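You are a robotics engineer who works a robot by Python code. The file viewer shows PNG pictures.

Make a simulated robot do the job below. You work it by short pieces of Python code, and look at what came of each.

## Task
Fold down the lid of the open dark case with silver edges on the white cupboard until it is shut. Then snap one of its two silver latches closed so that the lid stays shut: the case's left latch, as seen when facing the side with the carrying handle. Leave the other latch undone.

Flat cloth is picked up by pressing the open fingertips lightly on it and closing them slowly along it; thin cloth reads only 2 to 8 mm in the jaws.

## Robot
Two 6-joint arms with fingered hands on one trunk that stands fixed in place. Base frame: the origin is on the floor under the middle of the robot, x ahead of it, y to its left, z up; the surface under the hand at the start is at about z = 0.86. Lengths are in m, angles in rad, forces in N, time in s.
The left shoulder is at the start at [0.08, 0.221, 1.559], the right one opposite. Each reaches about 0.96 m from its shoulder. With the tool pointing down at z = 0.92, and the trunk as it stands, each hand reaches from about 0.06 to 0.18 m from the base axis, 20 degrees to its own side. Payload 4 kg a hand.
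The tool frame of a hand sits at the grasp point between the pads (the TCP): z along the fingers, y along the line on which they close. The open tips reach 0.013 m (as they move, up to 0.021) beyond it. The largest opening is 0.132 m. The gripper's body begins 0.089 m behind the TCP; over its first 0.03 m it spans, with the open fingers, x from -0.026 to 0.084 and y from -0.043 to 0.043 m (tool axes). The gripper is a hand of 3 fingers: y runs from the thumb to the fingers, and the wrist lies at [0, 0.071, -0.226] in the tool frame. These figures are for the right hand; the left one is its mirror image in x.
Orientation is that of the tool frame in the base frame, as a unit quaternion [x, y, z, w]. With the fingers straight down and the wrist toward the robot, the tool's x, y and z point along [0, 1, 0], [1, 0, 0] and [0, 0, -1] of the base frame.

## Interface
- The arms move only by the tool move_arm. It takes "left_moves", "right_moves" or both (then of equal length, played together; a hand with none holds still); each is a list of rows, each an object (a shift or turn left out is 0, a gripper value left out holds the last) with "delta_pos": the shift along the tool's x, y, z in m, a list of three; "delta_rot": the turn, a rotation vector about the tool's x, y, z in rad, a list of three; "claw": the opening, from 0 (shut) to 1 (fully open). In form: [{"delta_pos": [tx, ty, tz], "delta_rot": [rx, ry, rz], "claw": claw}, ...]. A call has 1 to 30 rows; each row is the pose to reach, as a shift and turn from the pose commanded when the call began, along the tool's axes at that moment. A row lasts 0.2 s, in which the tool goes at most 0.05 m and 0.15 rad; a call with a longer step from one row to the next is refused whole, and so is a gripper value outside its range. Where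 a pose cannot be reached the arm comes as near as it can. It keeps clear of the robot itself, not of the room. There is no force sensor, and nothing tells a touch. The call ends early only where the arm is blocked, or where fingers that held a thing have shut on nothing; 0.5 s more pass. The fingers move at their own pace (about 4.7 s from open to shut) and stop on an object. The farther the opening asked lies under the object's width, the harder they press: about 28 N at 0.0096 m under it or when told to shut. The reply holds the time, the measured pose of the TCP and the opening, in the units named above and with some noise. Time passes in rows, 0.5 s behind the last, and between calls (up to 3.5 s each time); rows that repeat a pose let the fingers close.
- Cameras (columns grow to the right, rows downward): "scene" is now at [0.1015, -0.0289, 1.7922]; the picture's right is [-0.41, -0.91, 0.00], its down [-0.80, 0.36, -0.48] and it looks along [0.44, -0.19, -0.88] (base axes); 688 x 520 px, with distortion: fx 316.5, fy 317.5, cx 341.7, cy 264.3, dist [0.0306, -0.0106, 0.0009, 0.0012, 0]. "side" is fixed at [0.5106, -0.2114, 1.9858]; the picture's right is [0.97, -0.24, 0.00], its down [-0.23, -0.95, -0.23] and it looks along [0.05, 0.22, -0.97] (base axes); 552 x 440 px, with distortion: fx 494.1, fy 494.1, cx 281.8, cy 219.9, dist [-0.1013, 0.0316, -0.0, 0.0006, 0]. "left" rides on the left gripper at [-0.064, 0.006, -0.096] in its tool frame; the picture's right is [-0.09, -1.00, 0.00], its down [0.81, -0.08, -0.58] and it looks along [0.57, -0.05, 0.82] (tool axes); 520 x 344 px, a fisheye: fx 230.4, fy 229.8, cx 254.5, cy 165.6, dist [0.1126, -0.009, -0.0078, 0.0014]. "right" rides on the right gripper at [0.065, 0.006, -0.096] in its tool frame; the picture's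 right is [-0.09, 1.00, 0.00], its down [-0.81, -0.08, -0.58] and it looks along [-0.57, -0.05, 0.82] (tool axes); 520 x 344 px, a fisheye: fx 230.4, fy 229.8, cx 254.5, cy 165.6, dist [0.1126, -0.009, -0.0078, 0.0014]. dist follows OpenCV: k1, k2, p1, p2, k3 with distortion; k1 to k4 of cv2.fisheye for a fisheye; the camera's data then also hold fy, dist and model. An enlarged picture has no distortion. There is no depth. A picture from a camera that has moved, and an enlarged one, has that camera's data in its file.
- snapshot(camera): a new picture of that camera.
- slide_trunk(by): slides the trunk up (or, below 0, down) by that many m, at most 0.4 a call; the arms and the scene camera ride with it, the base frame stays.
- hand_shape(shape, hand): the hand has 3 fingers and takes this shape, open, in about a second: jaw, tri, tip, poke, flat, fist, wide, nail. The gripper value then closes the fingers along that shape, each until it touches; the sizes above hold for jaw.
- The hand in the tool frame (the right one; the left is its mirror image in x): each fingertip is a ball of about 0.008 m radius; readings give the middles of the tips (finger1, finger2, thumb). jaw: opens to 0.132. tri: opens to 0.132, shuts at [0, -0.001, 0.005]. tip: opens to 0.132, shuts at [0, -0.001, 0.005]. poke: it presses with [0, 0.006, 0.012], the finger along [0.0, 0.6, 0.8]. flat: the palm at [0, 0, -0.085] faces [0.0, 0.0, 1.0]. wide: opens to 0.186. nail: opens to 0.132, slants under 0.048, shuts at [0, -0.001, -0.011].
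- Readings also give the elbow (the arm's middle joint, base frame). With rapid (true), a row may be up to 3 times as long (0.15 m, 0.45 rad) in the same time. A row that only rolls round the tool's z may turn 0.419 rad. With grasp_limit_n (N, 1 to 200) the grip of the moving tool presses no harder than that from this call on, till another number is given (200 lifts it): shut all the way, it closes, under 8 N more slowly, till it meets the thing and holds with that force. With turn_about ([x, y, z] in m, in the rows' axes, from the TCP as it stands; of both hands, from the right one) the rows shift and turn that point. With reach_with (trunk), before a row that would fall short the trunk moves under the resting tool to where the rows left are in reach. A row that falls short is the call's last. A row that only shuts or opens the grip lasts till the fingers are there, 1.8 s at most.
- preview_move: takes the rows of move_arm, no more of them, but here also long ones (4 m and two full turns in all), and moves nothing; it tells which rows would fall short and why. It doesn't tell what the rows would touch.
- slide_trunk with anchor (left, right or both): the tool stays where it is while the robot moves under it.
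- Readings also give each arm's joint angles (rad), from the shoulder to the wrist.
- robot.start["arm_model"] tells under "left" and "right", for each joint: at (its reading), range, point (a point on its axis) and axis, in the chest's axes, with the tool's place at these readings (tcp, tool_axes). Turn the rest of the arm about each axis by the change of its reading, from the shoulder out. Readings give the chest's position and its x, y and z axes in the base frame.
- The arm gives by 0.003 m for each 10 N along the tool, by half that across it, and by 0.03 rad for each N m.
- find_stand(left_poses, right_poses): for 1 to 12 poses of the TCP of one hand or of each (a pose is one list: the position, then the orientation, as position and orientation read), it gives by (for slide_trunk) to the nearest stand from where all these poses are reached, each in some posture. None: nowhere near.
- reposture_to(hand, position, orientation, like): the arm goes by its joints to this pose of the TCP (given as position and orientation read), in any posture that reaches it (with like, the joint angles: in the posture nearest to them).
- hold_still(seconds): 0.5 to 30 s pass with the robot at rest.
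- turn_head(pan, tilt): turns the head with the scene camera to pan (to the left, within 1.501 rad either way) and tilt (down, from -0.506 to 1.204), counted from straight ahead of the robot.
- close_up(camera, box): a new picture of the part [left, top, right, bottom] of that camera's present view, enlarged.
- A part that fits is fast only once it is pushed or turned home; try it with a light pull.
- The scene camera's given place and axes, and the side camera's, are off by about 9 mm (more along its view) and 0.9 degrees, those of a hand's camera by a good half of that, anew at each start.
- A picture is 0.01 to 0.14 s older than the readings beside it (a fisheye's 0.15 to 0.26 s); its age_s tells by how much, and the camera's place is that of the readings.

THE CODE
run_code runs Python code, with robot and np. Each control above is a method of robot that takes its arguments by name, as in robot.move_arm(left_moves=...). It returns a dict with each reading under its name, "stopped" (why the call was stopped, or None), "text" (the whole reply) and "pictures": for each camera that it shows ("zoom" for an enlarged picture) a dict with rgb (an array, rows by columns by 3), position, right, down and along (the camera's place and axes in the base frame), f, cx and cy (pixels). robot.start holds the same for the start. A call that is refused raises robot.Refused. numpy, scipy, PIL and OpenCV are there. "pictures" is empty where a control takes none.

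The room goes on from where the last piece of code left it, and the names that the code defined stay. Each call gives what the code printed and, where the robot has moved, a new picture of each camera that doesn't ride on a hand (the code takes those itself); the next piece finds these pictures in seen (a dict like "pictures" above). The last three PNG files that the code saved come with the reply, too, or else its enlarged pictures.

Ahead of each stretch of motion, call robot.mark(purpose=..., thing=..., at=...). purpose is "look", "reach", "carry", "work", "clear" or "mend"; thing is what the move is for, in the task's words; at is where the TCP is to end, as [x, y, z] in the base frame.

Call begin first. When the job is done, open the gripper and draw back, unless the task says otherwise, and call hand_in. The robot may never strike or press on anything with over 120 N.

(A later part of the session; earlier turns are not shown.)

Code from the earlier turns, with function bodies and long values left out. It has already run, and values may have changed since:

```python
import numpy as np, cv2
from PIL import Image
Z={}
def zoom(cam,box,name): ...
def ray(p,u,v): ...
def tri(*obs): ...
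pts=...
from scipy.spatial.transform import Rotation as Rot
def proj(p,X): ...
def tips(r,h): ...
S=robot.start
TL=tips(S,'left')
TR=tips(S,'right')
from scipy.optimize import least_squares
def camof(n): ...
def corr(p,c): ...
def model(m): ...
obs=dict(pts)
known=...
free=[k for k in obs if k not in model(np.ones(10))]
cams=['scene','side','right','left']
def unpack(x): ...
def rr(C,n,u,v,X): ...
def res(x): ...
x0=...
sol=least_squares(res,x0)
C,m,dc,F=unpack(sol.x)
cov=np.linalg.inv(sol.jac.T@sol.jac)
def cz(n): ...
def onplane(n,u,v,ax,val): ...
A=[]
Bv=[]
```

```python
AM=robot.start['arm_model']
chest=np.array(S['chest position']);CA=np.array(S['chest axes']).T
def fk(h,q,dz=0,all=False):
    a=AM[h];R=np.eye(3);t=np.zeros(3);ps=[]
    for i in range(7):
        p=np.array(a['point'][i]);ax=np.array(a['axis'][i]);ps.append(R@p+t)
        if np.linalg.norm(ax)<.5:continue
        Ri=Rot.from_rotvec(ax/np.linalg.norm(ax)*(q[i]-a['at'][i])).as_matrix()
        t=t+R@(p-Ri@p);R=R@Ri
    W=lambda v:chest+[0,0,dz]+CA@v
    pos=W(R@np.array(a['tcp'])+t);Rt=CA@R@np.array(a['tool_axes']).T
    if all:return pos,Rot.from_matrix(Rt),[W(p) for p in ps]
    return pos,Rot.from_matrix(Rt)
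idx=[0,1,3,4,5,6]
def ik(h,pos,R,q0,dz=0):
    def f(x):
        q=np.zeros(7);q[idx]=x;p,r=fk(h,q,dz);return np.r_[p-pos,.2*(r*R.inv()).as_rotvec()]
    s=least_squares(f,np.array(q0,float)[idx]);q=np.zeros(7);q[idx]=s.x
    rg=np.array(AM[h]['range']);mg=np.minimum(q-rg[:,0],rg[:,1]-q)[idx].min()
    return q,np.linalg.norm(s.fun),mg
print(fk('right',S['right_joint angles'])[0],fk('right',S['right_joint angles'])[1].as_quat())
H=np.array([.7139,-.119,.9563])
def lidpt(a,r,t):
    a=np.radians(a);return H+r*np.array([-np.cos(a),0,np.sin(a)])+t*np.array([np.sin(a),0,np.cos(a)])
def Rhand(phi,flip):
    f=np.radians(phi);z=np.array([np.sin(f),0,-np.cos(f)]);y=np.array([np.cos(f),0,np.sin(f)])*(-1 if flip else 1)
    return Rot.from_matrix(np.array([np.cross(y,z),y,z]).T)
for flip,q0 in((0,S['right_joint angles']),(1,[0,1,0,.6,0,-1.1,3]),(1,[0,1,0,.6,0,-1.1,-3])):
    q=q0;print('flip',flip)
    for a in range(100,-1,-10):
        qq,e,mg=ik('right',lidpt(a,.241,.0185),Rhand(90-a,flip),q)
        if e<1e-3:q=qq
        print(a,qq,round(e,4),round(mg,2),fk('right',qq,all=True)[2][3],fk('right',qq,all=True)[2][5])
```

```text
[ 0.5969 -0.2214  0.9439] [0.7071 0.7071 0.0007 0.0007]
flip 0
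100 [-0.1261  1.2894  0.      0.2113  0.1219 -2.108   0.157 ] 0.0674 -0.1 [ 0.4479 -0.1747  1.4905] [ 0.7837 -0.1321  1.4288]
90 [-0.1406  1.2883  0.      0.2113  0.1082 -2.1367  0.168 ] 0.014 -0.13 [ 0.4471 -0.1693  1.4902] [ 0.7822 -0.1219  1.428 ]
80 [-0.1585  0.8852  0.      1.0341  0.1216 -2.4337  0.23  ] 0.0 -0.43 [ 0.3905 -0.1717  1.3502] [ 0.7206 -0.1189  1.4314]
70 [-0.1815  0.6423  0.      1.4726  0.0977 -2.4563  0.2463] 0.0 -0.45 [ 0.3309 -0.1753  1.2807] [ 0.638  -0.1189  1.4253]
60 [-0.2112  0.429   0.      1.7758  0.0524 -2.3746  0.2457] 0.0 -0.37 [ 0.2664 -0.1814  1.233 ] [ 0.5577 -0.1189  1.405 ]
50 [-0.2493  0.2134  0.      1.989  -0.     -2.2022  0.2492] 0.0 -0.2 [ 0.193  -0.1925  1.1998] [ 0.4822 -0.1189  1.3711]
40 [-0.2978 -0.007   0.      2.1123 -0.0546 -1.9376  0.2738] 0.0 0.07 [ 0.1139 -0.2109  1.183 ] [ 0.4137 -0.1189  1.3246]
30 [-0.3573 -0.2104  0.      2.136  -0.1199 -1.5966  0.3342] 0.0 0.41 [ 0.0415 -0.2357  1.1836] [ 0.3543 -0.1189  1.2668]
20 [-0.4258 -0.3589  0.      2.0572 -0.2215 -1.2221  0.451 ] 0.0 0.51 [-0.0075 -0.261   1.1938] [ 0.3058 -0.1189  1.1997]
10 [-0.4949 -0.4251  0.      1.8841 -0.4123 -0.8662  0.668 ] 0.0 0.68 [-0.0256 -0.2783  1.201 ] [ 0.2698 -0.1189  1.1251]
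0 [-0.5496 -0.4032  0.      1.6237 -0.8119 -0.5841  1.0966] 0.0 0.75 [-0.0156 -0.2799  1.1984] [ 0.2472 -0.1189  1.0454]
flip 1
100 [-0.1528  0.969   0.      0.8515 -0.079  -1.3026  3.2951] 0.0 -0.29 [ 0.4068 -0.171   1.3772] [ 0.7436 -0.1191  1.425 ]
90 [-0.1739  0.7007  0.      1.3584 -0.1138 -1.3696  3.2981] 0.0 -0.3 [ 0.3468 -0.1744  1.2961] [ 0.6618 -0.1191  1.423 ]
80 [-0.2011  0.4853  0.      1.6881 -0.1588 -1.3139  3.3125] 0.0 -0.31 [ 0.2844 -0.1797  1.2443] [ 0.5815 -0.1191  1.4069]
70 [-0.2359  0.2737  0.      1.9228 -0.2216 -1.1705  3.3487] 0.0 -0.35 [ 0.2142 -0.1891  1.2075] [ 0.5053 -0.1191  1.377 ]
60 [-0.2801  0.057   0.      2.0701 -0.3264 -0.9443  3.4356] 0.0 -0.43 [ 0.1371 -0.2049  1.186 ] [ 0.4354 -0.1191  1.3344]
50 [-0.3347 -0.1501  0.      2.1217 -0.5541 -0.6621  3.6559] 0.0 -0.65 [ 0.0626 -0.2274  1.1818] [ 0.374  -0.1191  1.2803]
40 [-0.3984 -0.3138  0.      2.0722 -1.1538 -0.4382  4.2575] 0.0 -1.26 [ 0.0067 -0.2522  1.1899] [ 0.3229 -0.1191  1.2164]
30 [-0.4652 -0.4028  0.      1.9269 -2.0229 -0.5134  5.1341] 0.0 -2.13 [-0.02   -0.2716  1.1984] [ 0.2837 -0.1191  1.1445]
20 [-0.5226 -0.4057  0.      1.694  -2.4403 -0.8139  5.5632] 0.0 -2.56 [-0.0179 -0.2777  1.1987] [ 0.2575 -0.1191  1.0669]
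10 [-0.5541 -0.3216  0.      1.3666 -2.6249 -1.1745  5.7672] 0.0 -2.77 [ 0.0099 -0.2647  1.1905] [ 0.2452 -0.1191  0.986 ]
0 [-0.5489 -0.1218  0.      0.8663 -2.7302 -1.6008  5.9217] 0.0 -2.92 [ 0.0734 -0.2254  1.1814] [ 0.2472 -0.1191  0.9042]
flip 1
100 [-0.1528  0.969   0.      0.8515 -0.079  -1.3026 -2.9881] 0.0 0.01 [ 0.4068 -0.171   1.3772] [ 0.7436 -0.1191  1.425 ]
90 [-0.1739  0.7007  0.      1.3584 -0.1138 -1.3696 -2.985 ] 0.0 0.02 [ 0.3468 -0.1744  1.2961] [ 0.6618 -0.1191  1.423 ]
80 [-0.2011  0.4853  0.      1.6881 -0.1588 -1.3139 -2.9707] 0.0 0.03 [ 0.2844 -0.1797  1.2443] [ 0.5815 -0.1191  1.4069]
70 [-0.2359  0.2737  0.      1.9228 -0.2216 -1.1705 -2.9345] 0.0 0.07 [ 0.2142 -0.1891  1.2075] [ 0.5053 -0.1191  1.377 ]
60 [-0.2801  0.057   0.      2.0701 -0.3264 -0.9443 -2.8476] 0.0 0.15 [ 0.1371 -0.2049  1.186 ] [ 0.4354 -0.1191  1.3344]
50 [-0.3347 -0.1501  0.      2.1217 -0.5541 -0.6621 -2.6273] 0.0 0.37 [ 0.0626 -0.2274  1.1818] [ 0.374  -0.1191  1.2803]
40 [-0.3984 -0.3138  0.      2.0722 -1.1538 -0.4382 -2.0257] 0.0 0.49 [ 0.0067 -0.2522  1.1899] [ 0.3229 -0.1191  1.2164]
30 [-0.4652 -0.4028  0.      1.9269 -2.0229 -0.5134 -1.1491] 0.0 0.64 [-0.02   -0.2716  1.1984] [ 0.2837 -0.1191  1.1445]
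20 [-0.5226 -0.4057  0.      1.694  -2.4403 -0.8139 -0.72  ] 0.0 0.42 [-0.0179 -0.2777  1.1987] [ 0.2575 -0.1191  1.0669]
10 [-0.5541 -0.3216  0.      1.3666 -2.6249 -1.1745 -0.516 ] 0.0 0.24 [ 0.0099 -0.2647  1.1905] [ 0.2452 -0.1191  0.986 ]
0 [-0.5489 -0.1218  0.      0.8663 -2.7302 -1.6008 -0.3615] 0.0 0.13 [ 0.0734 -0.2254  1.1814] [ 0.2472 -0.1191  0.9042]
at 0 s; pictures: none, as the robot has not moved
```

```python
def boxd(p,lo,hi):
    return np.linalg.norm(np.maximum(0,np.maximum(np.array(lo)-p,p-np.array(hi))),axis=-1)
def lidc(p,a):
    a=np.radians(a);d=np.atleast_2d(p)-H
    return np.c_[d@[-np.cos(a),0,np.sin(a)],d[:,1],d@[np.sin(a),0,np.cos(a)]]
def spheres(h,pos,R,w):
    sx=1 if h=='right' else -1
    L=[([.012,w/2+.008,.008],.01),([-.012,w/2+.008,.008],.01),([0,-w/2-.008,.008],.01),
       ([.012,w/2+.014,-.04],.014),([-.012,w/2+.014,-.04],.014),([0,-w/2-.014,-.04],.014),
       ([0,0,-.115],.047),([.076*sx,.007,-.112],.022),([.06*sx,.02,-.13],.015),([0,.03,-.175],.038),([0,.071,-.226],.058)]
    return pos+R.apply([l[0] for l in L]),np.array([l[1] for l in L])
def clear(h,pos,R,w,a=99.7):
    p,r=spheres(h,pos,R,w)
    dl=boxd(lidc(p,a),[0,-.17,0],[.223,.17,.028])-r
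    dt=boxd(lidc(p,a),[.22,-.03,.016],[.245,.03,.021])-r
    db=np.min([boxd(p,lo,hi) for lo,hi in(([.49,-.29,.86],[.497,.051,.957]),([.704,-.29,.86],[.711,.051,.957]),([.49,-.29,.86],[.711,-.283,.957]),([.49,.045,.86],[.711,.051,.957]))],axis=0)-r
    return np.array([dl.min(),dt.min(),db.min(),(.86-p[:,0]-r).min()])
for psi in(-8,-4,0,4,8):
    Rg=Rhand(-9,1)*Rot.from_euler('y',psi,degrees=True)
    print(psi,ik('right',lidpt(99.7,.275,.0185),Rg,[0,1,0,.6,0,-1.1,-3]), ik('right',lidpt(0,.241,.0185),Rhand(86,1)*Rot.from_euler('y',psi,degrees=True),[-.5,-.1,0,.9,-2.7,-1.6,-.3]))
print(robot.preview_move.__doc__)
```

```text
-8 (array([-0.1063,  0.9761,  0.    ,  0.9292,  0.0525, -1.3525, -2.972 ]), np.float64(3.7832883092720754e-14), np.float64(0.02992853171800025)) (array([-0.4054, -0.2113,  0.    ,  1.0195, -2.9188, -1.4136, -0.1869]), np.float64(7.90110275755651e-14), np.float64(-0.05646590123571382))
-4 (array([-0.1295,  0.9859,  0.    ,  0.9146, -0.0139, -1.3559, -2.9829]), np.float64(5.5883426364885005e-14), np.float64(0.01904877615829781)) (array([-0.4869, -0.1991,  0.    ,  1.01  , -2.8018, -1.4402, -0.2973]), np.float64(1.2532528112086812e-09), np.float64(0.060584003240896855))
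0 (array([-0.1528,  0.9957,  0.    ,  0.8967, -0.0803, -1.357 , -2.9934]), np.float64(1.0332265251661589e-13), np.float64(0.008562490085657348)) (array([-0.5607, -0.1814,  0.    ,  0.9952, -2.6947, -1.4764, -0.3988]), np.float64(1.582407429991754e-09), np.float64(0.16768430913374388))
4 (array([-0.1758,  1.0056,  0.    ,  0.8753, -0.1466, -1.3558, -3.0031]), np.float64(2.4711471307458315e-13), np.float64(-0.0011314880653081616)) (array([-0.6255, -0.1586,  0.    ,  0.9748, -2.5987, -1.5196, -0.49  ]), np.float64(1.0271655198463157e-08), np.float64(0.26367106827266307))
8 (array([-0.1987,  1.0157,  0.    ,  0.8503, -0.213 , -1.3522, -3.0116]), np.float64(5.599825735672927e-13), np.float64(-0.009622288116593936)) (array([-0.6809, -0.1309,  0.    ,  0.9486, -2.5137, -1.5677, -0.5707]), np.float64(2.0705230737320247e-08), np.float64(0.3486478625471712))
None
at 0 s; pictures: none, as the robot has not moved
```

```python
from scipy.optimize import minimize
for rz in(-3,3):
    Rg=Rhand(-9,1)*Rot.from_euler('z',rz,degrees=True)
    print(rz,ik('right',lidpt(99.7,.285,.0185),Rg,[0,1,0,.6,0,-1.1,-3]))
Rg=Rhand(-9,1)*Rot.from_euler('z',3,degrees=True)
pg=lidpt(99.7,.285,.0185)
p0=np.array(S['right_position']);R0=Rot.from_quat(S['right_orientation'])
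def sm(s):s=np.clip(s,0,1);return s*s*(3-2*s)
def bez(Ps,s):
    Ps=np.array(Ps,float)
    while len(Ps)>1:Ps=Ps[:-1]*(1-s)+Ps[1:]*s
    return Ps[0]
def path1(s):
    pos=bez([p0,[.60,-.21,1.10],[.62,-.15,1.26],[.73,-.119,1.275],pg],s)
    phi=bez([0,32,22,0,-9],s)
    roll=bez([0,-25,-100,-165,-177],s)
    return pos,Rhand(phi,0)*Rot.from_euler('z',roll,degrees=True)
ss=np.linspace(0,1,400);PP=[path1(s) for s in ss]
cost=np.r_[0,np.cumsum([max(np.linalg.norm(PP[i+1][0]-PP[i][0])/.03,(PP[i][1].inv()*PP[i+1][1]).magnitude()/.14) for i in range(399)])]
n=int(np.ceil(cost[-1]));print(n)
sr=np.interp(np.linspace(0,cost[-1],n+1)[1:],cost,ss)
q=S['right_joint angles'];way1=[]
for i,s in enumerate(sr):
    pos,R=path1(s);cl=max(.22,1-.045*(i+1));q,e,mg=ik('right',pos,R,q);way1.append((pos,R,cl))
    print(i,pos,q[idx].round(2),round(e,4),round(mg,2),clear('right',pos,R,cl*.132).round(3))
```

```text
-3 (array([-0.1469,  1.0096,  0.    ,  0.8981, -0.0429, -1.368 , -3.0472]), np.float64(1.4794923384306504e-13), np.float64(-0.045210154714031336))
3 (array([-0.1578,  1.0142,  0.    ,  0.889 , -0.1165, -1.374 , -2.9426]), np.float64(2.8915875138137187e-13), np.float64(0.05932682589201921))
24
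0 [ 0.6014 -0.2179  0.9715] [-0.02  0.56  0.95 -0.06 -2.11 -0.09] 0.0 -0.11 [0.032 0.077 0.023 0.151]
1 [ 0.6022 -0.2143  1.0002] [-0.04  0.49  1.17 -0.13 -2.17 -0.2 ] 0.0 -0.16 [0.04  0.095 0.037 0.17 ]
2 [ 0.6036 -0.21    1.0272] [-0.06  0.45  1.31 -0.22 -2.2  -0.33] 0.0 -0.19 [0.047 0.113 0.058 0.181]
3 [ 0.6058 -0.2052  1.0521] [-0.09  0.42  1.42 -0.32 -2.21 -0.47] 0.0 -0.21 [0.054 0.116 0.078 0.183]
4 [ 0.6086 -0.2003  1.0749] [-0.12  0.42  1.49 -0.41 -2.22 -0.61] 0.0 -0.21 [0.06  0.107 0.098 0.186]
5 [ 0.612  -0.1952  1.0959] [-0.14  0.42  1.55 -0.5  -2.2  -0.76] 0.0 -0.2 [0.066 0.104 0.118 0.188]
6 [ 0.616  -0.1901  1.1151] [-0.17  0.42  1.59 -0.59 -2.18 -0.91] 0.0 -0.18 [0.071 0.104 0.139 0.19 ]
7 [ 0.6206 -0.1849  1.1327] [-0.19  0.43  1.62 -0.66 -2.15 -1.05] 0.0 -0.15 [0.075 0.103 0.159 0.191]
8 [ 0.6256 -0.1798  1.149 ] [-0.21  0.45  1.64 -0.72 -2.11 -1.19] 0.0 -0.11 [0.078 0.101 0.178 0.192]
9 [ 0.6312 -0.1748  1.1639] [-0.22  0.46  1.66 -0.77 -2.07 -1.33] 0.0 -0.06 [0.081 0.1   0.196 0.193]
10 [ 0.6372 -0.1698  1.1776] [-0.24  0.48  1.67 -0.8  -2.02 -1.46] 0.0 -0.01 [0.082 0.099 0.212 0.192]
11 [ 0.6438 -0.1648  1.1902] [-0.25  0.5   1.67 -0.82 -1.97 -1.58] 0.0 0.04 [0.083 0.099 0.223 0.191]
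12 [ 0.6509 -0.16    1.2016] [-0.26  0.52  1.67 -0.82 -1.91 -1.71] 0.0 0.09 [0.082 0.098 0.232 0.189]
13 [ 0.6585 -0.1553  1.2119] [-0.26  0.54  1.66 -0.8  -1.86 -1.83] 0.0 0.15 [0.079 0.097 0.24  0.182]
14 [ 0.6666 -0.1507  1.2211] [-0.26  0.56  1.65 -0.78 -1.81 -1.95] 0.0 0.2 [0.073 0.089 0.248 0.171]
15 [ 0.6754 -0.1462  1.2292] [-0.26  0.59  1.63 -0.74 -1.76 -2.06] 0.0 0.25 [0.068 0.079 0.255 0.16 ]
16 [ 0.6847 -0.1419  1.2362] [-0.25  0.62  1.6  -0.69 -1.71 -2.18] 0.0 0.3 [0.065 0.071 0.261 0.147]
17 [ 0.6947 -0.1377  1.242 ] [-0.25  0.65  1.57 -0.63 -1.67 -2.29] 0.0 0.34 [0.062 0.063 0.266 0.133]
18 [ 0.7055 -0.1337  1.2465] [-0.24  0.69  1.52 -0.55 -1.63 -2.41] 0.0 0.38 [0.06  0.055 0.27  0.118]
19 [ 0.7171 -0.1299  1.2496] [-0.22  0.73  1.46 -0.48 -1.59 -2.52] 0.0 0.42 [0.058 0.049 0.273 0.102]
20 [ 0.7297 -0.1264  1.2509] [-0.21  0.78  1.38 -0.39 -1.55 -2.63] 0.0 0.38 [0.057 0.042 0.276 0.084]
21 [ 0.7437 -0.1232  1.25  ] [-0.19  0.83  1.28 -0.3  -1.51 -2.73] 0.0 0.27 [0.056 0.037 0.276 0.065]
22 [ 0.7598 -0.1205  1.2458] [-0.18  0.91  1.13 -0.21 -1.46 -2.84] 0.0 0.16 [0.054 0.032 0.274 0.043]
23 [ 0.7802 -0.119   1.2341] [-0.16  1.01  0.89 -0.12 -1.37 -2.94] 0.0 0.06 [0.044 0.027 0.267 0.015]
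at 0 s; pictures: none, as the robot has not moved
```

```python
Rg=Rhand(-4,1)*Rot.from_euler('z',3,degrees=True)
pg=lidpt(99.7,.285,.014)
qg=ik('right',pg,Rg,[0,1,0,.6,0,-1.1,-3])[0]
q0=ik('right',p0,R0,S['right_joint angles'])[0]
print(q0,qg)
def qpath(s):
    q=np.zeros(7)
    q[0]=bez([q0[0],-.02,-.15,qg[0]],s);q[1]=bez([q0[1],.25,.5,qg[1]],s);q[3]=bez([q0[3],1.55,1.65,qg[3]],s)
    q[4]=bez([q0[4],-.1,-.7,qg[4]],s);q[5]=bez([q0[5],-2.0,-1.65,qg[5]],s);q[6]=bez([q0[6],-.1,-2.3,qg[6]],s)
    return q
def resample(fn,dp=.03,dr=.14):
    ss=np.linspace(0,1,400);PP=[fn(s) for s in ss]
    cost=np.r_[0,np.cumsum([max(np.linalg.norm(PP[i+1][0]-PP[i][0])/dp,(PP[i][1].inv()*PP[i+1][1]).magnitude()/dr) for i in range(399)])]
    n=int(np.ceil(cost[-1]));return np.interp(np.linspace(0,cost[-1],n+1)[1:],cost,ss)
path1=lambda s:fk('right',qpath(s))
sr=resample(path1);way1=[]
for i,s in enumerate(sr):
    pos,R=path1(s);cl=max(.22,1-.04*(i+1));way1.append((pos,R,cl))
    print(i,pos,qpath(s)[idx].round(2),R.apply([0,0,1]).round(2),clear('right',pos,R,min(1,cl+.08)*.132).round(3))
cmd={'right':(p0,R0),'left':(np.array(S['left_position']),Rot.from_quat(S['left_orientation']))}
def rows(h,way):
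    p,R=cmd[h];out=[]
    for pos,Rn,cl in way:
        d={'delta_pos':[float(x) for x in R.inv().apply(pos-p)],'delta_rot':[float(x) for x in (R.inv()*Rn).as_rotvec()]}
        if cl is not None:d['claw']=float(cl)
        out.append(d)
    return out
print(robot.preview_move(right_moves=rows('right',way1))['text'])
```

```text
[-0.0017  0.7171  0.      0.5687  0.0012 -1.9866  0.0016] [-0.1637  0.9209  0.      1.0655 -0.1318 -1.3713 -2.9418]
0 [ 0.6162 -0.2191  0.9484] [-0.01  0.62  0.78 -0.03 -1.98 -0.06] [ 0.12  0.01 -0.99] [0.014 0.069 0.003 0.142]
1 [ 0.6287 -0.2145  0.9609] [-0.02  0.56  0.93 -0.07 -1.97 -0.16] [ 0.21  0.04 -0.98] [0.002 0.077 0.002 0.146]
2 [ 0.6393 -0.2083  0.9756] [-0.02  0.52  1.04 -0.1  -1.96 -0.27] [ 0.28  0.08 -0.96] [-0.001  0.085  0.022  0.139]
3 [ 0.6481 -0.2012  0.9912] [-0.03  0.5   1.13 -0.14 -1.94 -0.39] [ 0.33  0.13 -0.94] [-0.002  0.092  0.041  0.135]
4 [ 0.6554 -0.1937  1.0068] [-0.04  0.48  1.2  -0.17 -1.92 -0.51] [ 0.36  0.17 -0.92] [-0.001  0.098  0.052  0.133]
5 [ 0.6614 -0.1861  1.022 ] [-0.05  0.47  1.25 -0.2  -1.9  -0.64] [ 0.37  0.22 -0.9 ] [0.002 0.091 0.06  0.134]
6 [ 0.6661 -0.1788  1.0367] [-0.06  0.47  1.3  -0.23 -1.88 -0.77] [ 0.38  0.26 -0.89] [0.007 0.081 0.071 0.135]
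7 [ 0.6697 -0.1719  1.0507] [-0.06  0.47  1.34 -0.25 -1.86 -0.9 ] [ 0.36  0.3  -0.88] [0.012 0.074 0.075 0.139]
8 [ 0.6726 -0.1657  1.0639] [-0.07  0.47  1.37 -0.28 -1.83 -1.03] [ 0.34  0.33 -0.88] [0.018 0.071 0.08  0.143]
9 [ 0.6748 -0.1603  1.0763] [-0.08  0.48  1.39 -0.3  -1.81 -1.16] [ 0.32  0.35 -0.88] [0.024 0.07  0.088 0.147]
10 [ 0.6767 -0.1557  1.0881] [-0.09  0.49  1.41 -0.32 -1.78 -1.29] [ 0.28  0.36 -0.89] [0.031 0.07  0.098 0.152]
11 [ 0.6785 -0.1521  1.0992] [-0.09  0.5   1.42 -0.34 -1.76 -1.42] [ 0.24  0.37 -0.9 ] [0.037 0.072 0.109 0.157]
12 [ 0.6805 -0.1495  1.1099] [-0.1   0.52  1.42 -0.35 -1.73 -1.55] [ 0.2   0.37 -0.91] [0.039 0.074 0.121 0.155]
13 [ 0.6828 -0.1477  1.1203] [-0.11  0.54  1.43 -0.36 -1.71 -1.68] [ 0.15  0.35 -0.92] [0.034 0.07  0.133 0.148]
14 [ 0.6858 -0.1467  1.1305] [-0.11  0.56  1.42 -0.37 -1.68 -1.81] [ 0.11  0.33 -0.94] [0.03  0.066 0.145 0.14 ]
15 [ 0.6897 -0.1464  1.1406] [-0.12  0.58  1.41 -0.37 -1.65 -1.94] [ 0.07  0.3  -0.95] [0.025 0.062 0.157 0.131]
16 [ 0.6947 -0.1466  1.1509] [-0.13  0.61  1.4  -0.37 -1.62 -2.07] [ 0.03  0.26 -0.97] [0.02  0.052 0.17  0.122]
17 [ 0.701  -0.1468  1.1615] [-0.13  0.64  1.38 -0.37 -1.59 -2.2 ] [-0.    0.22 -0.98] [0.014 0.042 0.182 0.112]
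18 [ 0.7088 -0.1469  1.1724] [-0.14  0.67  1.35 -0.36 -1.56 -2.33] [-0.03  0.17 -0.99] [0.008 0.03  0.195 0.101]
19 [ 0.7184 -0.1462  1.1838] [-0.15  0.71  1.32 -0.34 -1.53 -2.45] [-0.05  0.12 -0.99] [-0.     0.018  0.208  0.089]
20 [ 0.7298 -0.1443  1.1958] [-0.15  0.75  1.27 -0.31 -1.49 -2.58] [-0.06  0.07 -1.  ] [-0.     0.006  0.222  0.076]
21 [ 0.7433 -0.1401  1.2082] [-0.16  0.8   1.22 -0.27 -1.46 -2.71] [-0.07  0.03 -1.  ] [ 0.015 -0.006  0.235  0.062]
22 [ 0.7588 -0.1324  1.2213] [-0.16  0.86  1.15 -0.21 -1.42 -2.83] [-0.07  0.   -1.  ] [0.03  0.01  0.249 0.046]
23 [ 0.7757 -0.119   1.2349] [-0.16  0.92  1.07 -0.13 -1.37 -2.94] [-0.07  0.   -1.  ] [0.043 0.031 0.264 0.029]
every row is in reach
right fingertips at the last pose, as now bent (base frame): [[0.697, -0.128, 1.237], [0.699, -0.104, 1.237], [0.846, -0.123, 1.228]]
at 0 s; pictures: scene, side
```

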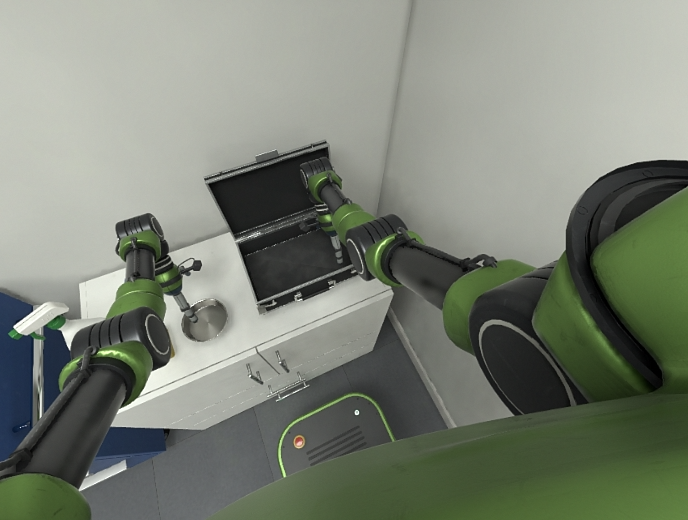

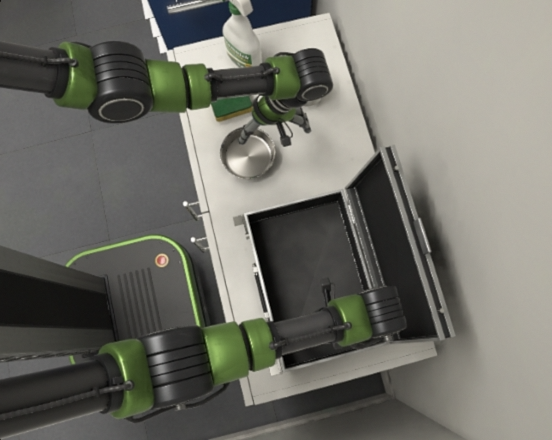

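```python
def path1(s):
    pos=bez([p0,[.60,-.215,1.06],[.615,-.16,1.25],[.72,-.119,1.275],pg],s)
    phi=bez([0,52,24,2,-4],s)
    roll=bez([0,-28,-100,-165,-177],s)
    return pos,Rhand(phi,0)*Rot.from_euler('z',roll,degrees=True)
sr=resample(path1);way1=[];q=q0
for i,s in enumerate(sr):
    pos,R=path1(s);cl=max(.22,1-.04*(i+1));q,e,mg=ik('right',pos,R,q);way1.append((pos,R,cl))
    print(i,pos,q[idx].round(2),round(e,4),round(mg,3),clear('right',pos,R,min(1,cl+.08)*.132).round(3))
print(robot.preview_move(right_moves=rows('right',way1))['text'])
```

```text
0 [ 0.6013 -0.2193  0.9596] [-0.01  0.54  0.95 -0.05 -2.07 -0.07] 0.0 -0.062 [0.028 0.082 0.018 0.157]
1 [ 0.6016 -0.2173  0.9789] [-0.03  0.45  1.17 -0.11 -2.08 -0.15] 0.0 -0.078 [0.032 0.104 0.025 0.173]
2 [ 0.6024 -0.2145  0.9998] [-0.05  0.38  1.33 -0.18 -2.08 -0.25] 0.0 -0.075 [0.04  0.125 0.035 0.177]
3 [ 0.6038 -0.211   1.0217] [-0.08  0.34  1.46 -0.26 -2.07 -0.36] 0.0 -0.067 [0.047 0.131 0.047 0.18 ]
4 [ 0.6059 -0.2068  1.0435] [-0.1   0.31  1.55 -0.35 -2.06 -0.48] 0.0 -0.056 [0.055 0.121 0.06  0.183]
5 [ 0.6086 -0.2023  1.0648] [-0.13  0.3   1.62 -0.44 -2.05 -0.61] 0.0 -0.043 [0.061 0.115 0.079 0.187]
6 [ 0.6119 -0.1974  1.0852] [-0.16  0.3   1.67 -0.53 -2.03 -0.75] 0.0 -0.027 [0.067 0.113 0.1   0.189]
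7 [ 0.6158 -0.1925  1.1044] [-0.18  0.31  1.7  -0.61 -2.01 -0.89] 0.0 -0.005 [0.072 0.11  0.122 0.192]
8 [ 0.6203 -0.1874  1.1225] [-0.2   0.32  1.73 -0.68 -1.99 -1.03] 0.0 0.022 [0.076 0.107 0.144 0.193]
9 [ 0.6254 -0.1822  1.1394] [-0.22  0.34  1.75 -0.73 -1.95 -1.17] 0.0 0.055 [0.08  0.104 0.165 0.195]
10 [ 0.631  -0.1771  1.1551] [-0.24  0.36  1.76 -0.78 -1.91 -1.31] 0.0 0.093 [0.082 0.103 0.185 0.195]
11 [ 0.6371 -0.1719  1.1698] [-0.25  0.38  1.76 -0.81 -1.87 -1.45] 0.0 0.135 [0.084 0.102 0.204 0.195]
12 [ 0.6438 -0.1668  1.1833] [-0.26  0.41  1.76 -0.82 -1.83 -1.59] 0.0 0.179 [0.085 0.102 0.215 0.195]
13 [ 0.651  -0.1618  1.1957] [-0.26  0.44  1.75 -0.81 -1.78 -1.72] 0.0 0.225 [0.081 0.101 0.224 0.188]
14 [ 0.6588 -0.1567  1.207 ] [-0.27  0.47  1.74 -0.8  -1.74 -1.85] 0.0 0.269 [0.073 0.097 0.233 0.176]
15 [ 0.6672 -0.1518  1.2172] [-0.26  0.5   1.72 -0.76 -1.7  -1.99] 0.0 0.311 [0.066 0.085 0.242 0.164]
16 [ 0.6763 -0.1469  1.2262] [-0.26  0.53  1.7  -0.71 -1.66 -2.12] 0.0 0.35 [0.062 0.073 0.25  0.153]
17 [ 0.6861 -0.1421  1.234 ] [-0.25  0.57  1.66 -0.65 -1.62 -2.24] 0.0 0.386 [0.059 0.064 0.257 0.141]
18 [ 0.6967 -0.1375  1.2404] [-0.24  0.61  1.62 -0.58 -1.59 -2.37] 0.0 0.418 [0.058 0.056 0.263 0.13 ]
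19 [ 0.7083 -0.1329  1.2453] [-0.23  0.66  1.56 -0.5  -1.56 -2.49] 0.0 0.448 [0.057 0.049 0.268 0.115]
20 [ 0.7212 -0.1286  1.2484] [-0.22  0.71  1.49 -0.42 -1.53 -2.6 ] 0.0 0.398 [0.056 0.043 0.271 0.098]
21 [ 0.7357 -0.1246  1.2491] [-0.2   0.77  1.39 -0.32 -1.5  -2.72] 0.0 0.283 [0.057 0.038 0.273 0.079]
22 [ 0.7528 -0.121   1.2461] [-0.18  0.83  1.27 -0.23 -1.45 -2.83] 0.0 0.17 [0.055 0.033 0.272 0.058]
23 [ 0.7757 -0.119   1.2349] [-0.16  0.92  1.07 -0.13 -1.37 -2.94] 0.0 0.06 [0.043 0.031 0.264 0.029]
right hand would fall short: row 1, 2, 3, 4, 5, 6, 7, 8, 9, 10, 11, 12, 13, 14, 15, 16, 17, 18, 19, 20, 21, 22, 23 (row 1: joint 5 at its end (1 is at the shoulder); short by 0.017 m and 0.14 rad; another posture of the arm reaches the last pose; with reach_with the robot looks for a place from which the rows are in reach)
right fingertips at the last pose, as now bent (base frame): [[0.697, -0.128, 1.237], [0.699, -0.104, 1.237], [0.846, -0.123, 1.228]]
at 0 s; pictures: scene, side
```

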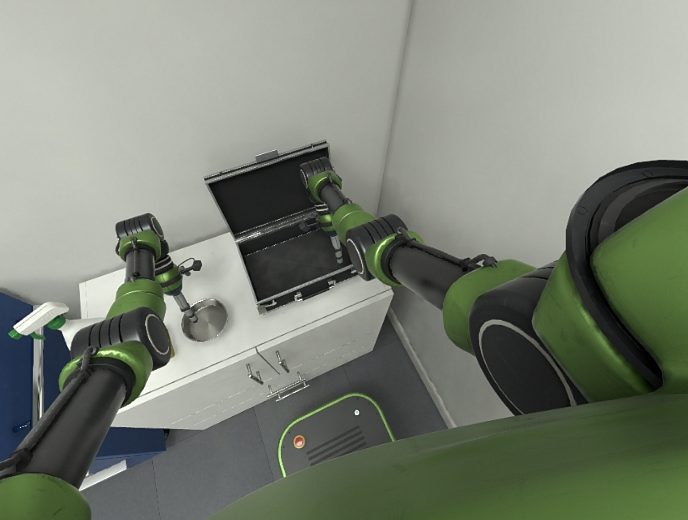

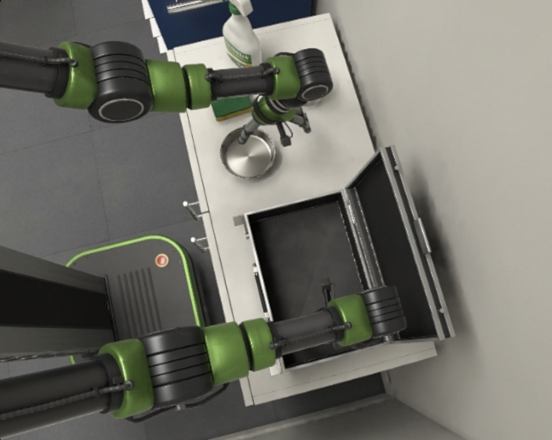

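```python
from scipy.optimize import brentq
from scipy.interpolate import PchipInterpolator as PC
posf=lambda s:bez([p0,[.61,-.215,1.04],[.61,-.16,1.25],[.72,-.119,1.275],pg],s)
rollf=lambda s:bez([0,-28,-100,-165,-177],s)
sg=np.r_[0,.005,.01,.02,.035,np.arange(.05,1.001,.05)];ph=[0];q=q0
for s in sg[1:]:
    base=float(bez([0,60,26,2,-4],s));tgt=-1.987+.06*min(1,s/.05)
    f=lambda phi:ik('right',posf(s),Rhand(phi,0)*Rot.from_euler('z',rollf(s),degrees=True),q)[0][5]-tgt
    phi=base if f(base)>0 else brentq(f,base,base+25,xtol=.05)
    q=ik('right',posf(s),Rhand(phi,0)*Rot.from_euler('z',rollf(s),degrees=True),q)[0];ph.append(phi)
print(np.round(ph,1));phf=PC(sg,ph)
path1=lambda s:(posf(s),Rhand(float(phf(s)),0)*Rot.from_euler('z',rollf(s),degrees=True))
sr=resample(path1);way1=[];q=q0
for i,s in enumerate(sr):
    pos,R=path1(s);cl=max(.22,1-.04*(i+1));q,e,mg=ik('right',pos,R,q);way1.append((pos,R,cl))
    print(i,pos,q[idx].round(2),round(e,4),round(mg,3),clear('right',pos,R,min(1,cl+.08)*.132).round(3))
print(robot.preview_move(right_moves=rows('right',way1))['text'])
```

```text
[ 0.  12.9 14.4 17.  20.2 23.1 27.1 30.3 32.5 33.5 32.9 31.3 29.9 27.8
 25.  21.8 18.4 14.8 11.3  7.9  4.7  1.9 -0.6 -2.5 -4. ]
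0 [ 0.6015 -0.2203  0.9434] [-0.    0.54  0.91 -0.   -2.01 -0.  ] 0.0 -0.001 [0.029 0.087 0.011 0.161]
1 [ 0.6019 -0.22    0.948 ] [-0.01  0.42  1.12 -0.02 -1.97 -0.02] 0.0 0.037 [0.028 0.114 0.005 0.174]
2 [ 0.6029 -0.2189  0.9612] [-0.02  0.33  1.29 -0.06 -1.93 -0.08] 0.0 0.075 [0.035 0.138 0.009 0.177]
3 [ 0.6044 -0.2163  0.982 ] [-0.04  0.29  1.41 -0.13 -1.93 -0.17] 0.0 0.081 [0.041 0.154 0.023 0.18 ]
4 [ 0.6061 -0.2128  1.0041] [-0.07  0.26  1.51 -0.22 -1.93 -0.27] 0.0 0.08 [0.048 0.146 0.039 0.182]
5 [ 0.6082 -0.2087  1.0259] [-0.1   0.24  1.59 -0.3  -1.93 -0.38] 0.0 0.081 [0.054 0.135 0.046 0.185]
6 [ 0.6106 -0.2043  1.0472] [-0.12  0.23  1.65 -0.39 -1.93 -0.49] 0.0 0.08 [0.06  0.127 0.062 0.187]
7 [ 0.6134 -0.1997  1.0676] [-0.15  0.23  1.69 -0.48 -1.93 -0.62] 0.0 0.08 [0.065 0.122 0.082 0.189]
8 [ 0.6168 -0.1948  1.0871] [-0.18  0.25  1.72 -0.56 -1.93 -0.75] 0.0 0.079 [0.069 0.117 0.104 0.191]
9 [ 0.6205 -0.1899  1.1056] [-0.2   0.27  1.74 -0.63 -1.92 -0.89] 0.0 0.085 [0.073 0.111 0.126 0.193]
10 [ 0.6248 -0.185   1.123 ] [-0.22  0.29  1.76 -0.7  -1.91 -1.04] 0.0 0.101 [0.077 0.107 0.147 0.194]
11 [ 0.6295 -0.18    1.1395] [-0.24  0.31  1.77 -0.75 -1.88 -1.17] 0.0 0.13 [0.08  0.104 0.168 0.195]
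12 [ 0.6348 -0.175   1.155 ] [-0.25  0.33  1.78 -0.79 -1.84 -1.31] 0.0 0.163 [0.082 0.102 0.188 0.195]
13 [ 0.6406 -0.17    1.1694] [-0.26  0.36  1.78 -0.81 -1.81 -1.45] 0.0 0.2 [0.083 0.101 0.202 0.194]
14 [ 0.6469 -0.165   1.1828] [-0.27  0.38  1.78 -0.82 -1.77 -1.59] 0.0 0.238 [0.083 0.1   0.212 0.193]
15 [ 0.6538 -0.1601  1.1951] [-0.27  0.41  1.77 -0.82 -1.73 -1.73] 0.0 0.277 [0.078 0.099 0.222 0.185]
16 [ 0.6612 -0.1553  1.2064] [-0.27  0.45  1.76 -0.79 -1.69 -1.86] 0.0 0.315 [0.07  0.093 0.232 0.174]
17 [ 0.6693 -0.1505  1.2166] [-0.27  0.48  1.74 -0.76 -1.66 -2.  ] 0.0 0.35 [0.065 0.081 0.24  0.164]
18 [ 0.678  -0.1458  1.2256] [-0.26  0.52  1.71 -0.71 -1.62 -2.13] 0.0 0.383 [0.062 0.072 0.248 0.153]
19 [ 0.6875 -0.1412  1.2334] [-0.25  0.56  1.67 -0.65 -1.6  -2.25] 0.0 0.411 [0.059 0.063 0.256 0.142]
20 [ 0.6979 -0.1367  1.2399] [-0.24  0.61  1.63 -0.58 -1.57 -2.38] 0.0 0.437 [0.057 0.055 0.262 0.129]
21 [ 0.7093 -0.1324  1.2449] [-0.23  0.65  1.57 -0.5  -1.55 -2.5 ] 0.0 0.461 [0.056 0.048 0.267 0.114]
22 [ 0.7219 -0.1282  1.248 ] [-0.22  0.71  1.49 -0.41 -1.52 -2.61] 0.0 0.389 [0.056 0.042 0.271 0.097]
23 [ 0.7362 -0.1243  1.2488] [-0.2   0.76  1.39 -0.32 -1.49 -2.72] 0.0 0.277 [0.057 0.037 0.273 0.079]
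24 [ 0.7532 -0.121   1.2459] [-0.18  0.83  1.27 -0.22 -1.45 -2.84] 0.0 0.167 [0.055 0.033 0.272 0.058]
25 [ 0.7757 -0.119   1.2349] [-0.16  0.92  1.07 -0.13 -1.37 -2.94] 0.0 0.06 [0.043 0.031 0.264 0.029]
right hand would fall short: row 1 (row 1: joint 5 at its end (1 is at the shoulder); short by 0.003 m and 0.087 rad; another posture of the arm reaches the last pose; with reach_with the robot looks for a place from which the rows are in reach)
right fingertips at the last pose, as now bent (base frame): [[0.697, -0.128, 1.237], [0.699, -0.104, 1.237], [0.846, -0.123, 1.228]]
at 0 s; pictures: scene, side
```

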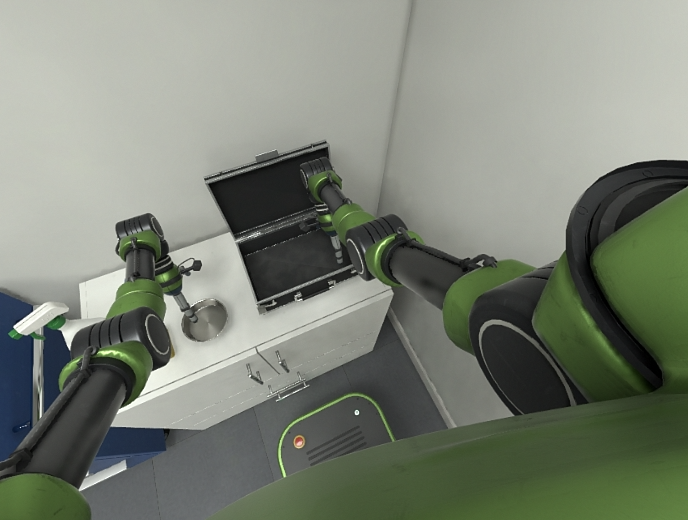

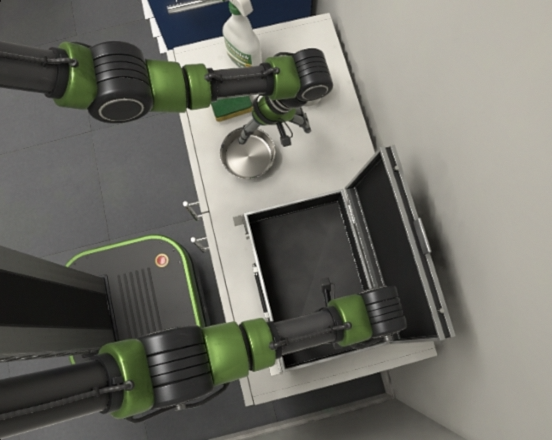

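```python
base1=list(way1)
for dx in(.007,.010,.012,.014):
    way1=[(p.copy(),R,.22) for p,R,c in base1]
    for i,d in enumerate((dx,.014,.012,.009,.007,.005,.003,.001)):way1[i][0][0]+=d
    t=robot.preview_move(right_moves=rows('right',way1))['text'];print(dx,t[:150])
    if t.startswith('every'):break
for i in range(5):print(clear('right',way1[i][0],way1[i][1],.132-.004*i).round(3))
```

```text
0.007 every row is in reach
right fingertips at the last pose, as now bent (base frame): [[0.697, -0.128, 1.237], [0.699, -0.104, 1.237], [0.846, -0.123, 1.
[0.023 0.081 0.011 0.154]
[0.016 0.101 0.007 0.162]
[0.024 0.127 0.021 0.167]
[0.033 0.145 0.03  0.171]
[0.041 0.141 0.039 0.175]
at 0 s; pictures: scene, side
```

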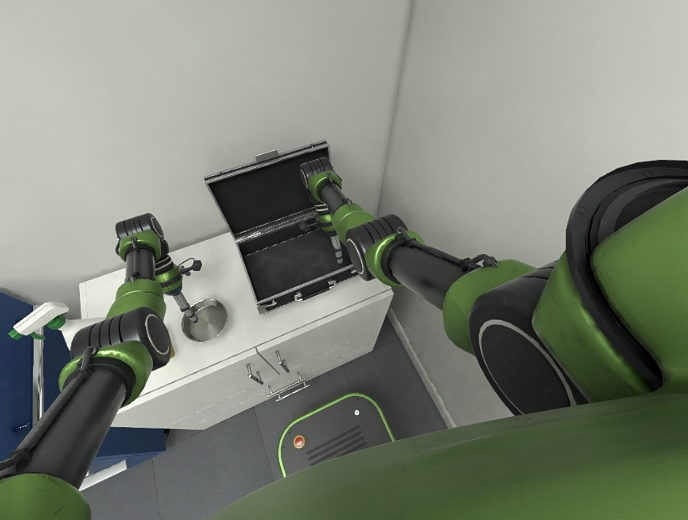

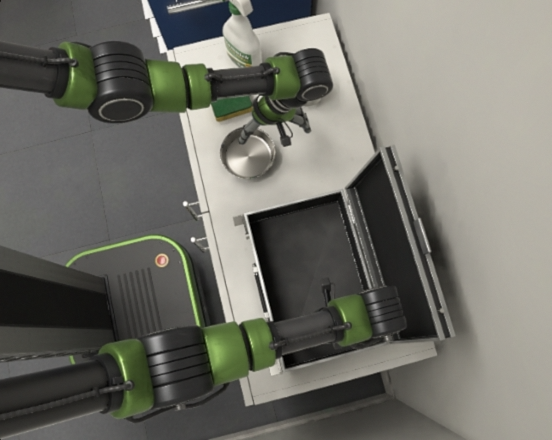

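```python
way1=[(p.copy(),R,.22) for p,R,c in base1]
for i,d in enumerate((.007,.005,.003,.001)):way1[i][0][0]+=d
for i in range(4):print(clear('right',way1[i][0],way1[i][1],.132-.004*i).round(3))
t=robot.preview_move(right_moves=rows('right',way1))['text'];print(t[:100])
def go(right=None,left=None,**kw):
    global last
    a={}
    if right:a['right_moves']=rows('right',right)
    if left:a['left_moves']=rows('left',left)
    last=robot.move_arm(**a,**kw)
    for h,w in(('right',right),('left',left)):
        if w:
            mp=np.array(last[h+'_position']);mR=Rot.from_quat(last[h+'_orientation'])
            print(h,'err',mp-w[-1][0],(mR*w[-1][1].inv()).as_rotvec())
            cmd[h]=(np.array(w[-1][0]),w[-1][1]) if not last['stopped'] else (mp,mR)
    print(last['text']);return last
def snap(h,name,sc=2):
    p=robot.snapshot(camera=h)['pictures'][h];p['cam']=h;Z[name]=p
    im=Image.fromarray(p['rgb']);im.resize((im.width*sc,im.height*sc),Image.BICUBIC).save(name+'.png');return p
if t.startswith('every'):
    robot.mark(purpose='reach',thing='lid of the case',at=[float(x) for x in pg])
    go(right=way1)
    snap('right','R1')
```

```text
[0.023 0.081 0.011 0.154]
[0.025 0.109 0.012 0.171]
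[0.033 0.135 0.013 0.176]
[0.041 0.153 0.025 0.179]
every row is in reach
right fingertips at the last pose, as now bent (base frame): [[0.697, -0.128, 
right err [-0.003  -0.0008  0.0015] [ 0.0018  0.0009 -0.0001]
clock: 5.8
left_position: [0.5998, 0.2204, 0.9417]
left_orientation: [0.707, 0.707, -0.001, 0.0]
left_finger_gap: 0.1318
left_shape: jaw
left_fingertips: [[-0.012, 0.074, 0.0053], [0.0124, 0.0741, 0.0046], [0.0, -0.0751, 0.0046]]
left_joint angles: [0.0, 0.675, 0.0, 0.649, 0.0, -2.021, 0.0]
left_elbow: [0.341, 0.2203, 1.2891]
right_position: [0.7727, -0.1198, 1.2364]
right_orientation: [-0.688, 0.725, 0.025, -0.025]
right_finger_gap: 0.03
right_shape: jaw
right_fingertips: [[0.0118, 0.022, 0.0057], [-0.0124, 0.0223, 0.0051], [-0.0005, -0.0243, 0.0037]]
right_joint angles: [-0.164, 0.897, 0.0, 1.126, -0.129, -1.401, -2.946]
right_elbow: [0.3913, -0.1697, 1.3523]
right joints allow a turn about the tool's z of: [1.222, 0.0]
trunk travel left (down, up): [-0.811, 0.029]
chest position: [0.0068, -0.0, 1.5583]
chest axes: [[1.0, 0.0, -0.0042], [0.0, 1.0, -0.0003], [0.0042, 0.0003, 1.0]]
head pan, tilt: [-0.417, 1.07]
at 6 s; pictures: scene, side, R1.png
```

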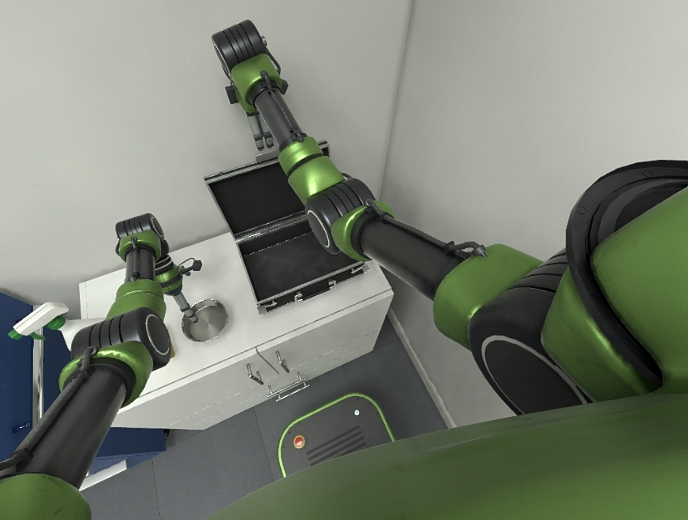

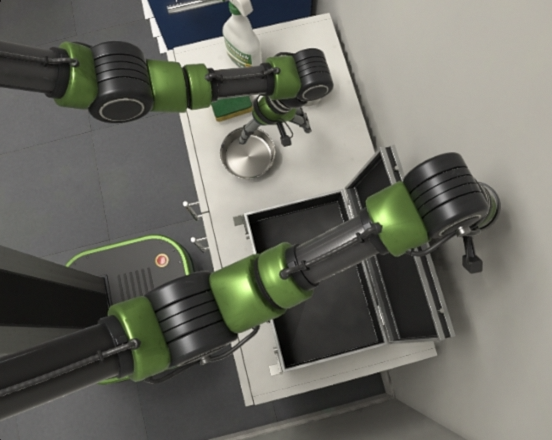

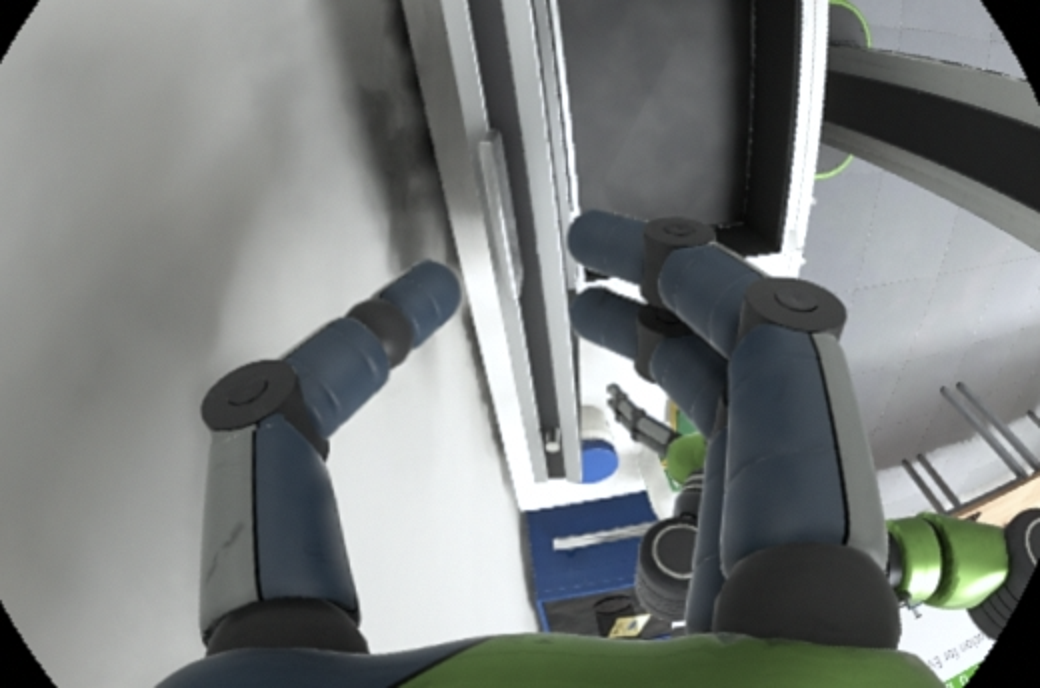

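```python
S1=last
zoom('scene',[240,120,300,165],'v')
zoom('right',[190,50,330,180],'R2')
zoom('right',[225,195,325,260],'R3')
T1=tips(S1,'right')
print('tips scene',[proj(cz('v'),t) for t in T1],'tab',proj(cz('v'),F['tabL']),proj(cz('v'),F['tabR']))
for P_ in(Z['R2'],cz('R2')):print('tips hand',[proj(P_,t) for t in T1],'tab',proj(P_,F['tabL']),proj(P_,F['tabR']))
```

```text
v (516, 688, 3) {'position': array([ 0.1026, -0.0284,  1.7921]), 'right': array([-0.4058, -0.9139,  0.0019]), 'down': array([-0.8038,  0.3559, -0.4767]), 'along': array([ 0.435, -0.195, -0.879]), 'f': 3642.8, 'cx': 1166.3, 'cy': 1649.2, 'age_s': 0.046}
R2 (520, 520, 3) {'position': array([ 0.7711, -0.1824,  1.3326]), 'right': array([-0.9873,  0.1434,  0.0688]), 'down': array([0.157 , 0.8081, 0.5677]), 'along': array([ 0.0258,  0.5713, -0.8203]), 'f': 788.2, 'cx': 238.5, 'cy': 450.4, 'age_s': 0.227}
R3 (520, 520, 3) {'position': array([ 0.7711, -0.1824,  1.3326]), 'right': array([-0.9873,  0.1434,  0.0688]), 'down': array([0.157 , 0.8081, 0.5677]), 'along': array([ 0.0258,  0.5713, -0.8203]), 'f': 1132.9, 'cx': 151.4, 'cy': -60.4, 'age_s': 0.227}
tips scene [array([347.6517, 279.5494]), array([237.4096, 306.4728]), array([239.6883, 159.9296])] tab [173.8646 401.4466] [423.5055 330.8018]
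tips hand [array([391.3997, 321.0012]), array([390.8822, 461.3428]), array([ 84.1476, 425.971 ])] tab [247.8945 435.3379] [198.9265 148.9179]
tips hand [array([379.816 , 272.3866]), array([380.1366, 411.7714]), array([ 86.2183, 375.0946])] tab [244.3374 397.7044] [197.0327 113.665 ]
at 6 s; pictures: v.png, R2.png, R3.png
```

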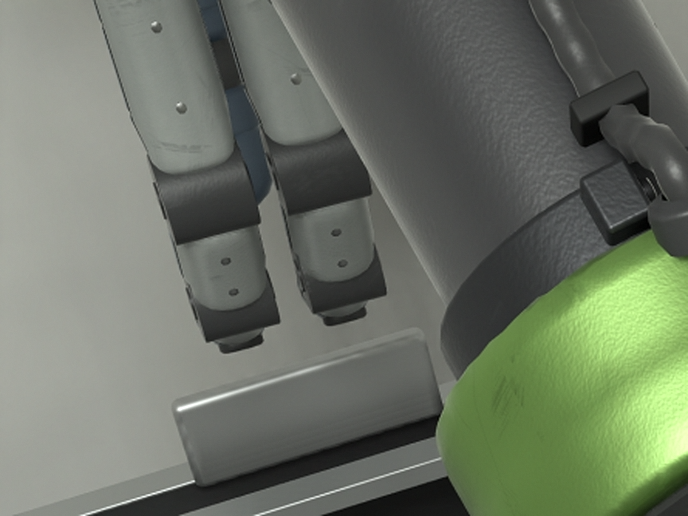

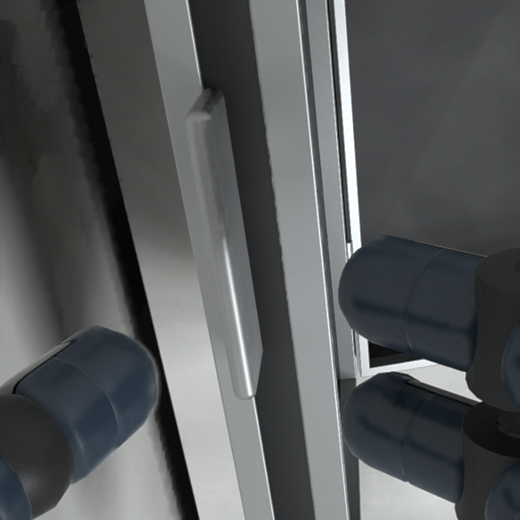

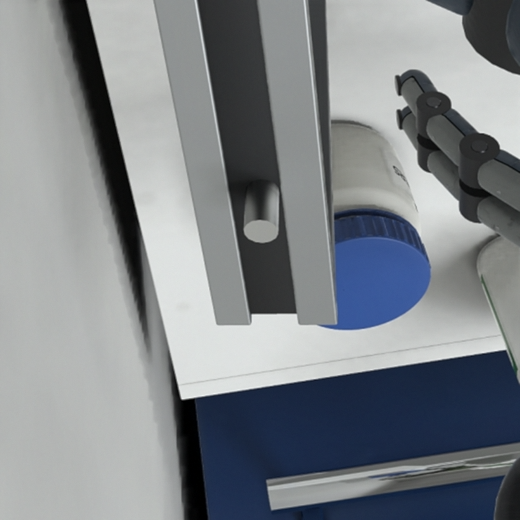

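```python
print('cam expected',pg+Rg.apply([.065,.006,-.096]))
print('check',[proj(cz('R3'),model(m)[k]) for k in('lidFL_in','lidFL_out')],proj(cz('R3'),F['pinL']))
RG=.2415;A0=99.7
def lidpose(a,r=RG,t=.0185):
    dl=np.interp(a,[0,40,70,A0],[-4,0,0,2.5]);rz=np.interp(a,[55,85],[0,2])
    return lidpt(a,r,t),Rhand(90-a+dl,1)*Rot.from_euler('z',rz,degrees=True)
from scipy.spatial.transform import Slerp
def line(h,pe,Re,fr,cl=None):
    p,R=cmd[h];sl=Slerp([0,1],Rot.concatenate([R,Re]))
    return [(p+(np.array(pe)-p)*f,sl(f),cl[i] if isinstance(cl,(list,tuple)) else cl) for i,f in enumerate(fr)]
pe,Re=lidpose(A0)
w=line('right',pe,Re,[.25,.55,.8,.95,1],[.2,.16,.12,.12,.12])
arc=[(*lidpose(a),None) for a in np.linspace(96,0,25)]
print(robot.preview_move(right_moves=rows('right',w+arc))['text'])
robot.mark(purpose='reach',thing='lid of the case',at=[float(x) for x in pe])
go(right=w+[(pe,Re,0),(pe,Re,0)],grasp_limit_n=6)
snap('right','R4')
zoom('right',[200,80,320,190],'R5')
```

```text
cam expected [ 0.773  -0.1836  1.3313]
check [array([328.3537, 313.3966]), array([211.1304, 313.846 ])] [253.1083 219.8851]
every row is in reach
right fingertips at the last pose, as now bent (base frame): [[0.473, -0.131, 0.954], [0.473, -0.107, 0.954], [0.475, -0.119, 0.999]]
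right err [-0.0037  0.0001  0.0007] [ 0.0035 -0.0026 -0.0007]
clock: 9.3
left_position: [0.5998, 0.2203, 0.9416]
left_orientation: [0.707, 0.707, -0.002, -0.001]
left_finger_gap: 0.1318
left_shape: jaw
left_fingertips: [[-0.012, 0.074, 0.0053], [0.0124, 0.0741, 0.0046], [0.0, -0.0751, 0.0046]]
left_joint angles: [0.0, 0.677, 0.0, 0.648, 0.0, -2.021, 0.0]
left_elbow: [0.341, 0.2203, 1.2891]
right_position: [0.7691, -0.1189, 1.1919]
right_orientation: [-0.693, 0.718, 0.044, -0.043]
right_finger_gap: 0.0009
right_shape: jaw
right_fingertips: [[0.0121, 0.0072, 0.0053], [-0.012, 0.0079, 0.0058], [-0.0004, -0.011, 0.0037]]
right_joint angles: [-0.159, 0.885, 0.0, 1.025, -0.11, -1.342, -2.955]
right_elbow: [0.3914, -0.1699, 1.3489]
right joints allow a turn about the tool's z of: [1.047, 0.0]
trunk travel left (down, up): [-0.811, 0.029]
chest position: [0.0069, -0.0002, 1.5583]
chest axes: [[1.0, 0.0, -0.0042], [0.0, 1.0, -0.0001], [0.0042, 0.0001, 1.0]]
head pan, tilt: [-0.417, 1.07]
R5 (520, 520, 3) {'position': array([ 0.7725, -0.1824,  1.2888]), 'right': array([-0.9842,  0.1272,  0.1231]), 'down': array([0.1746, 0.8098, 0.56  ]), 'along': array([-0.0286,  0.5727, -0.8193]), 'f': 951.8, 'cx': 235.0, 'cy': 394.7, 'age_s': 0.229}
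at 9 s; pictures: scene, side, R4.png, R5.png
```

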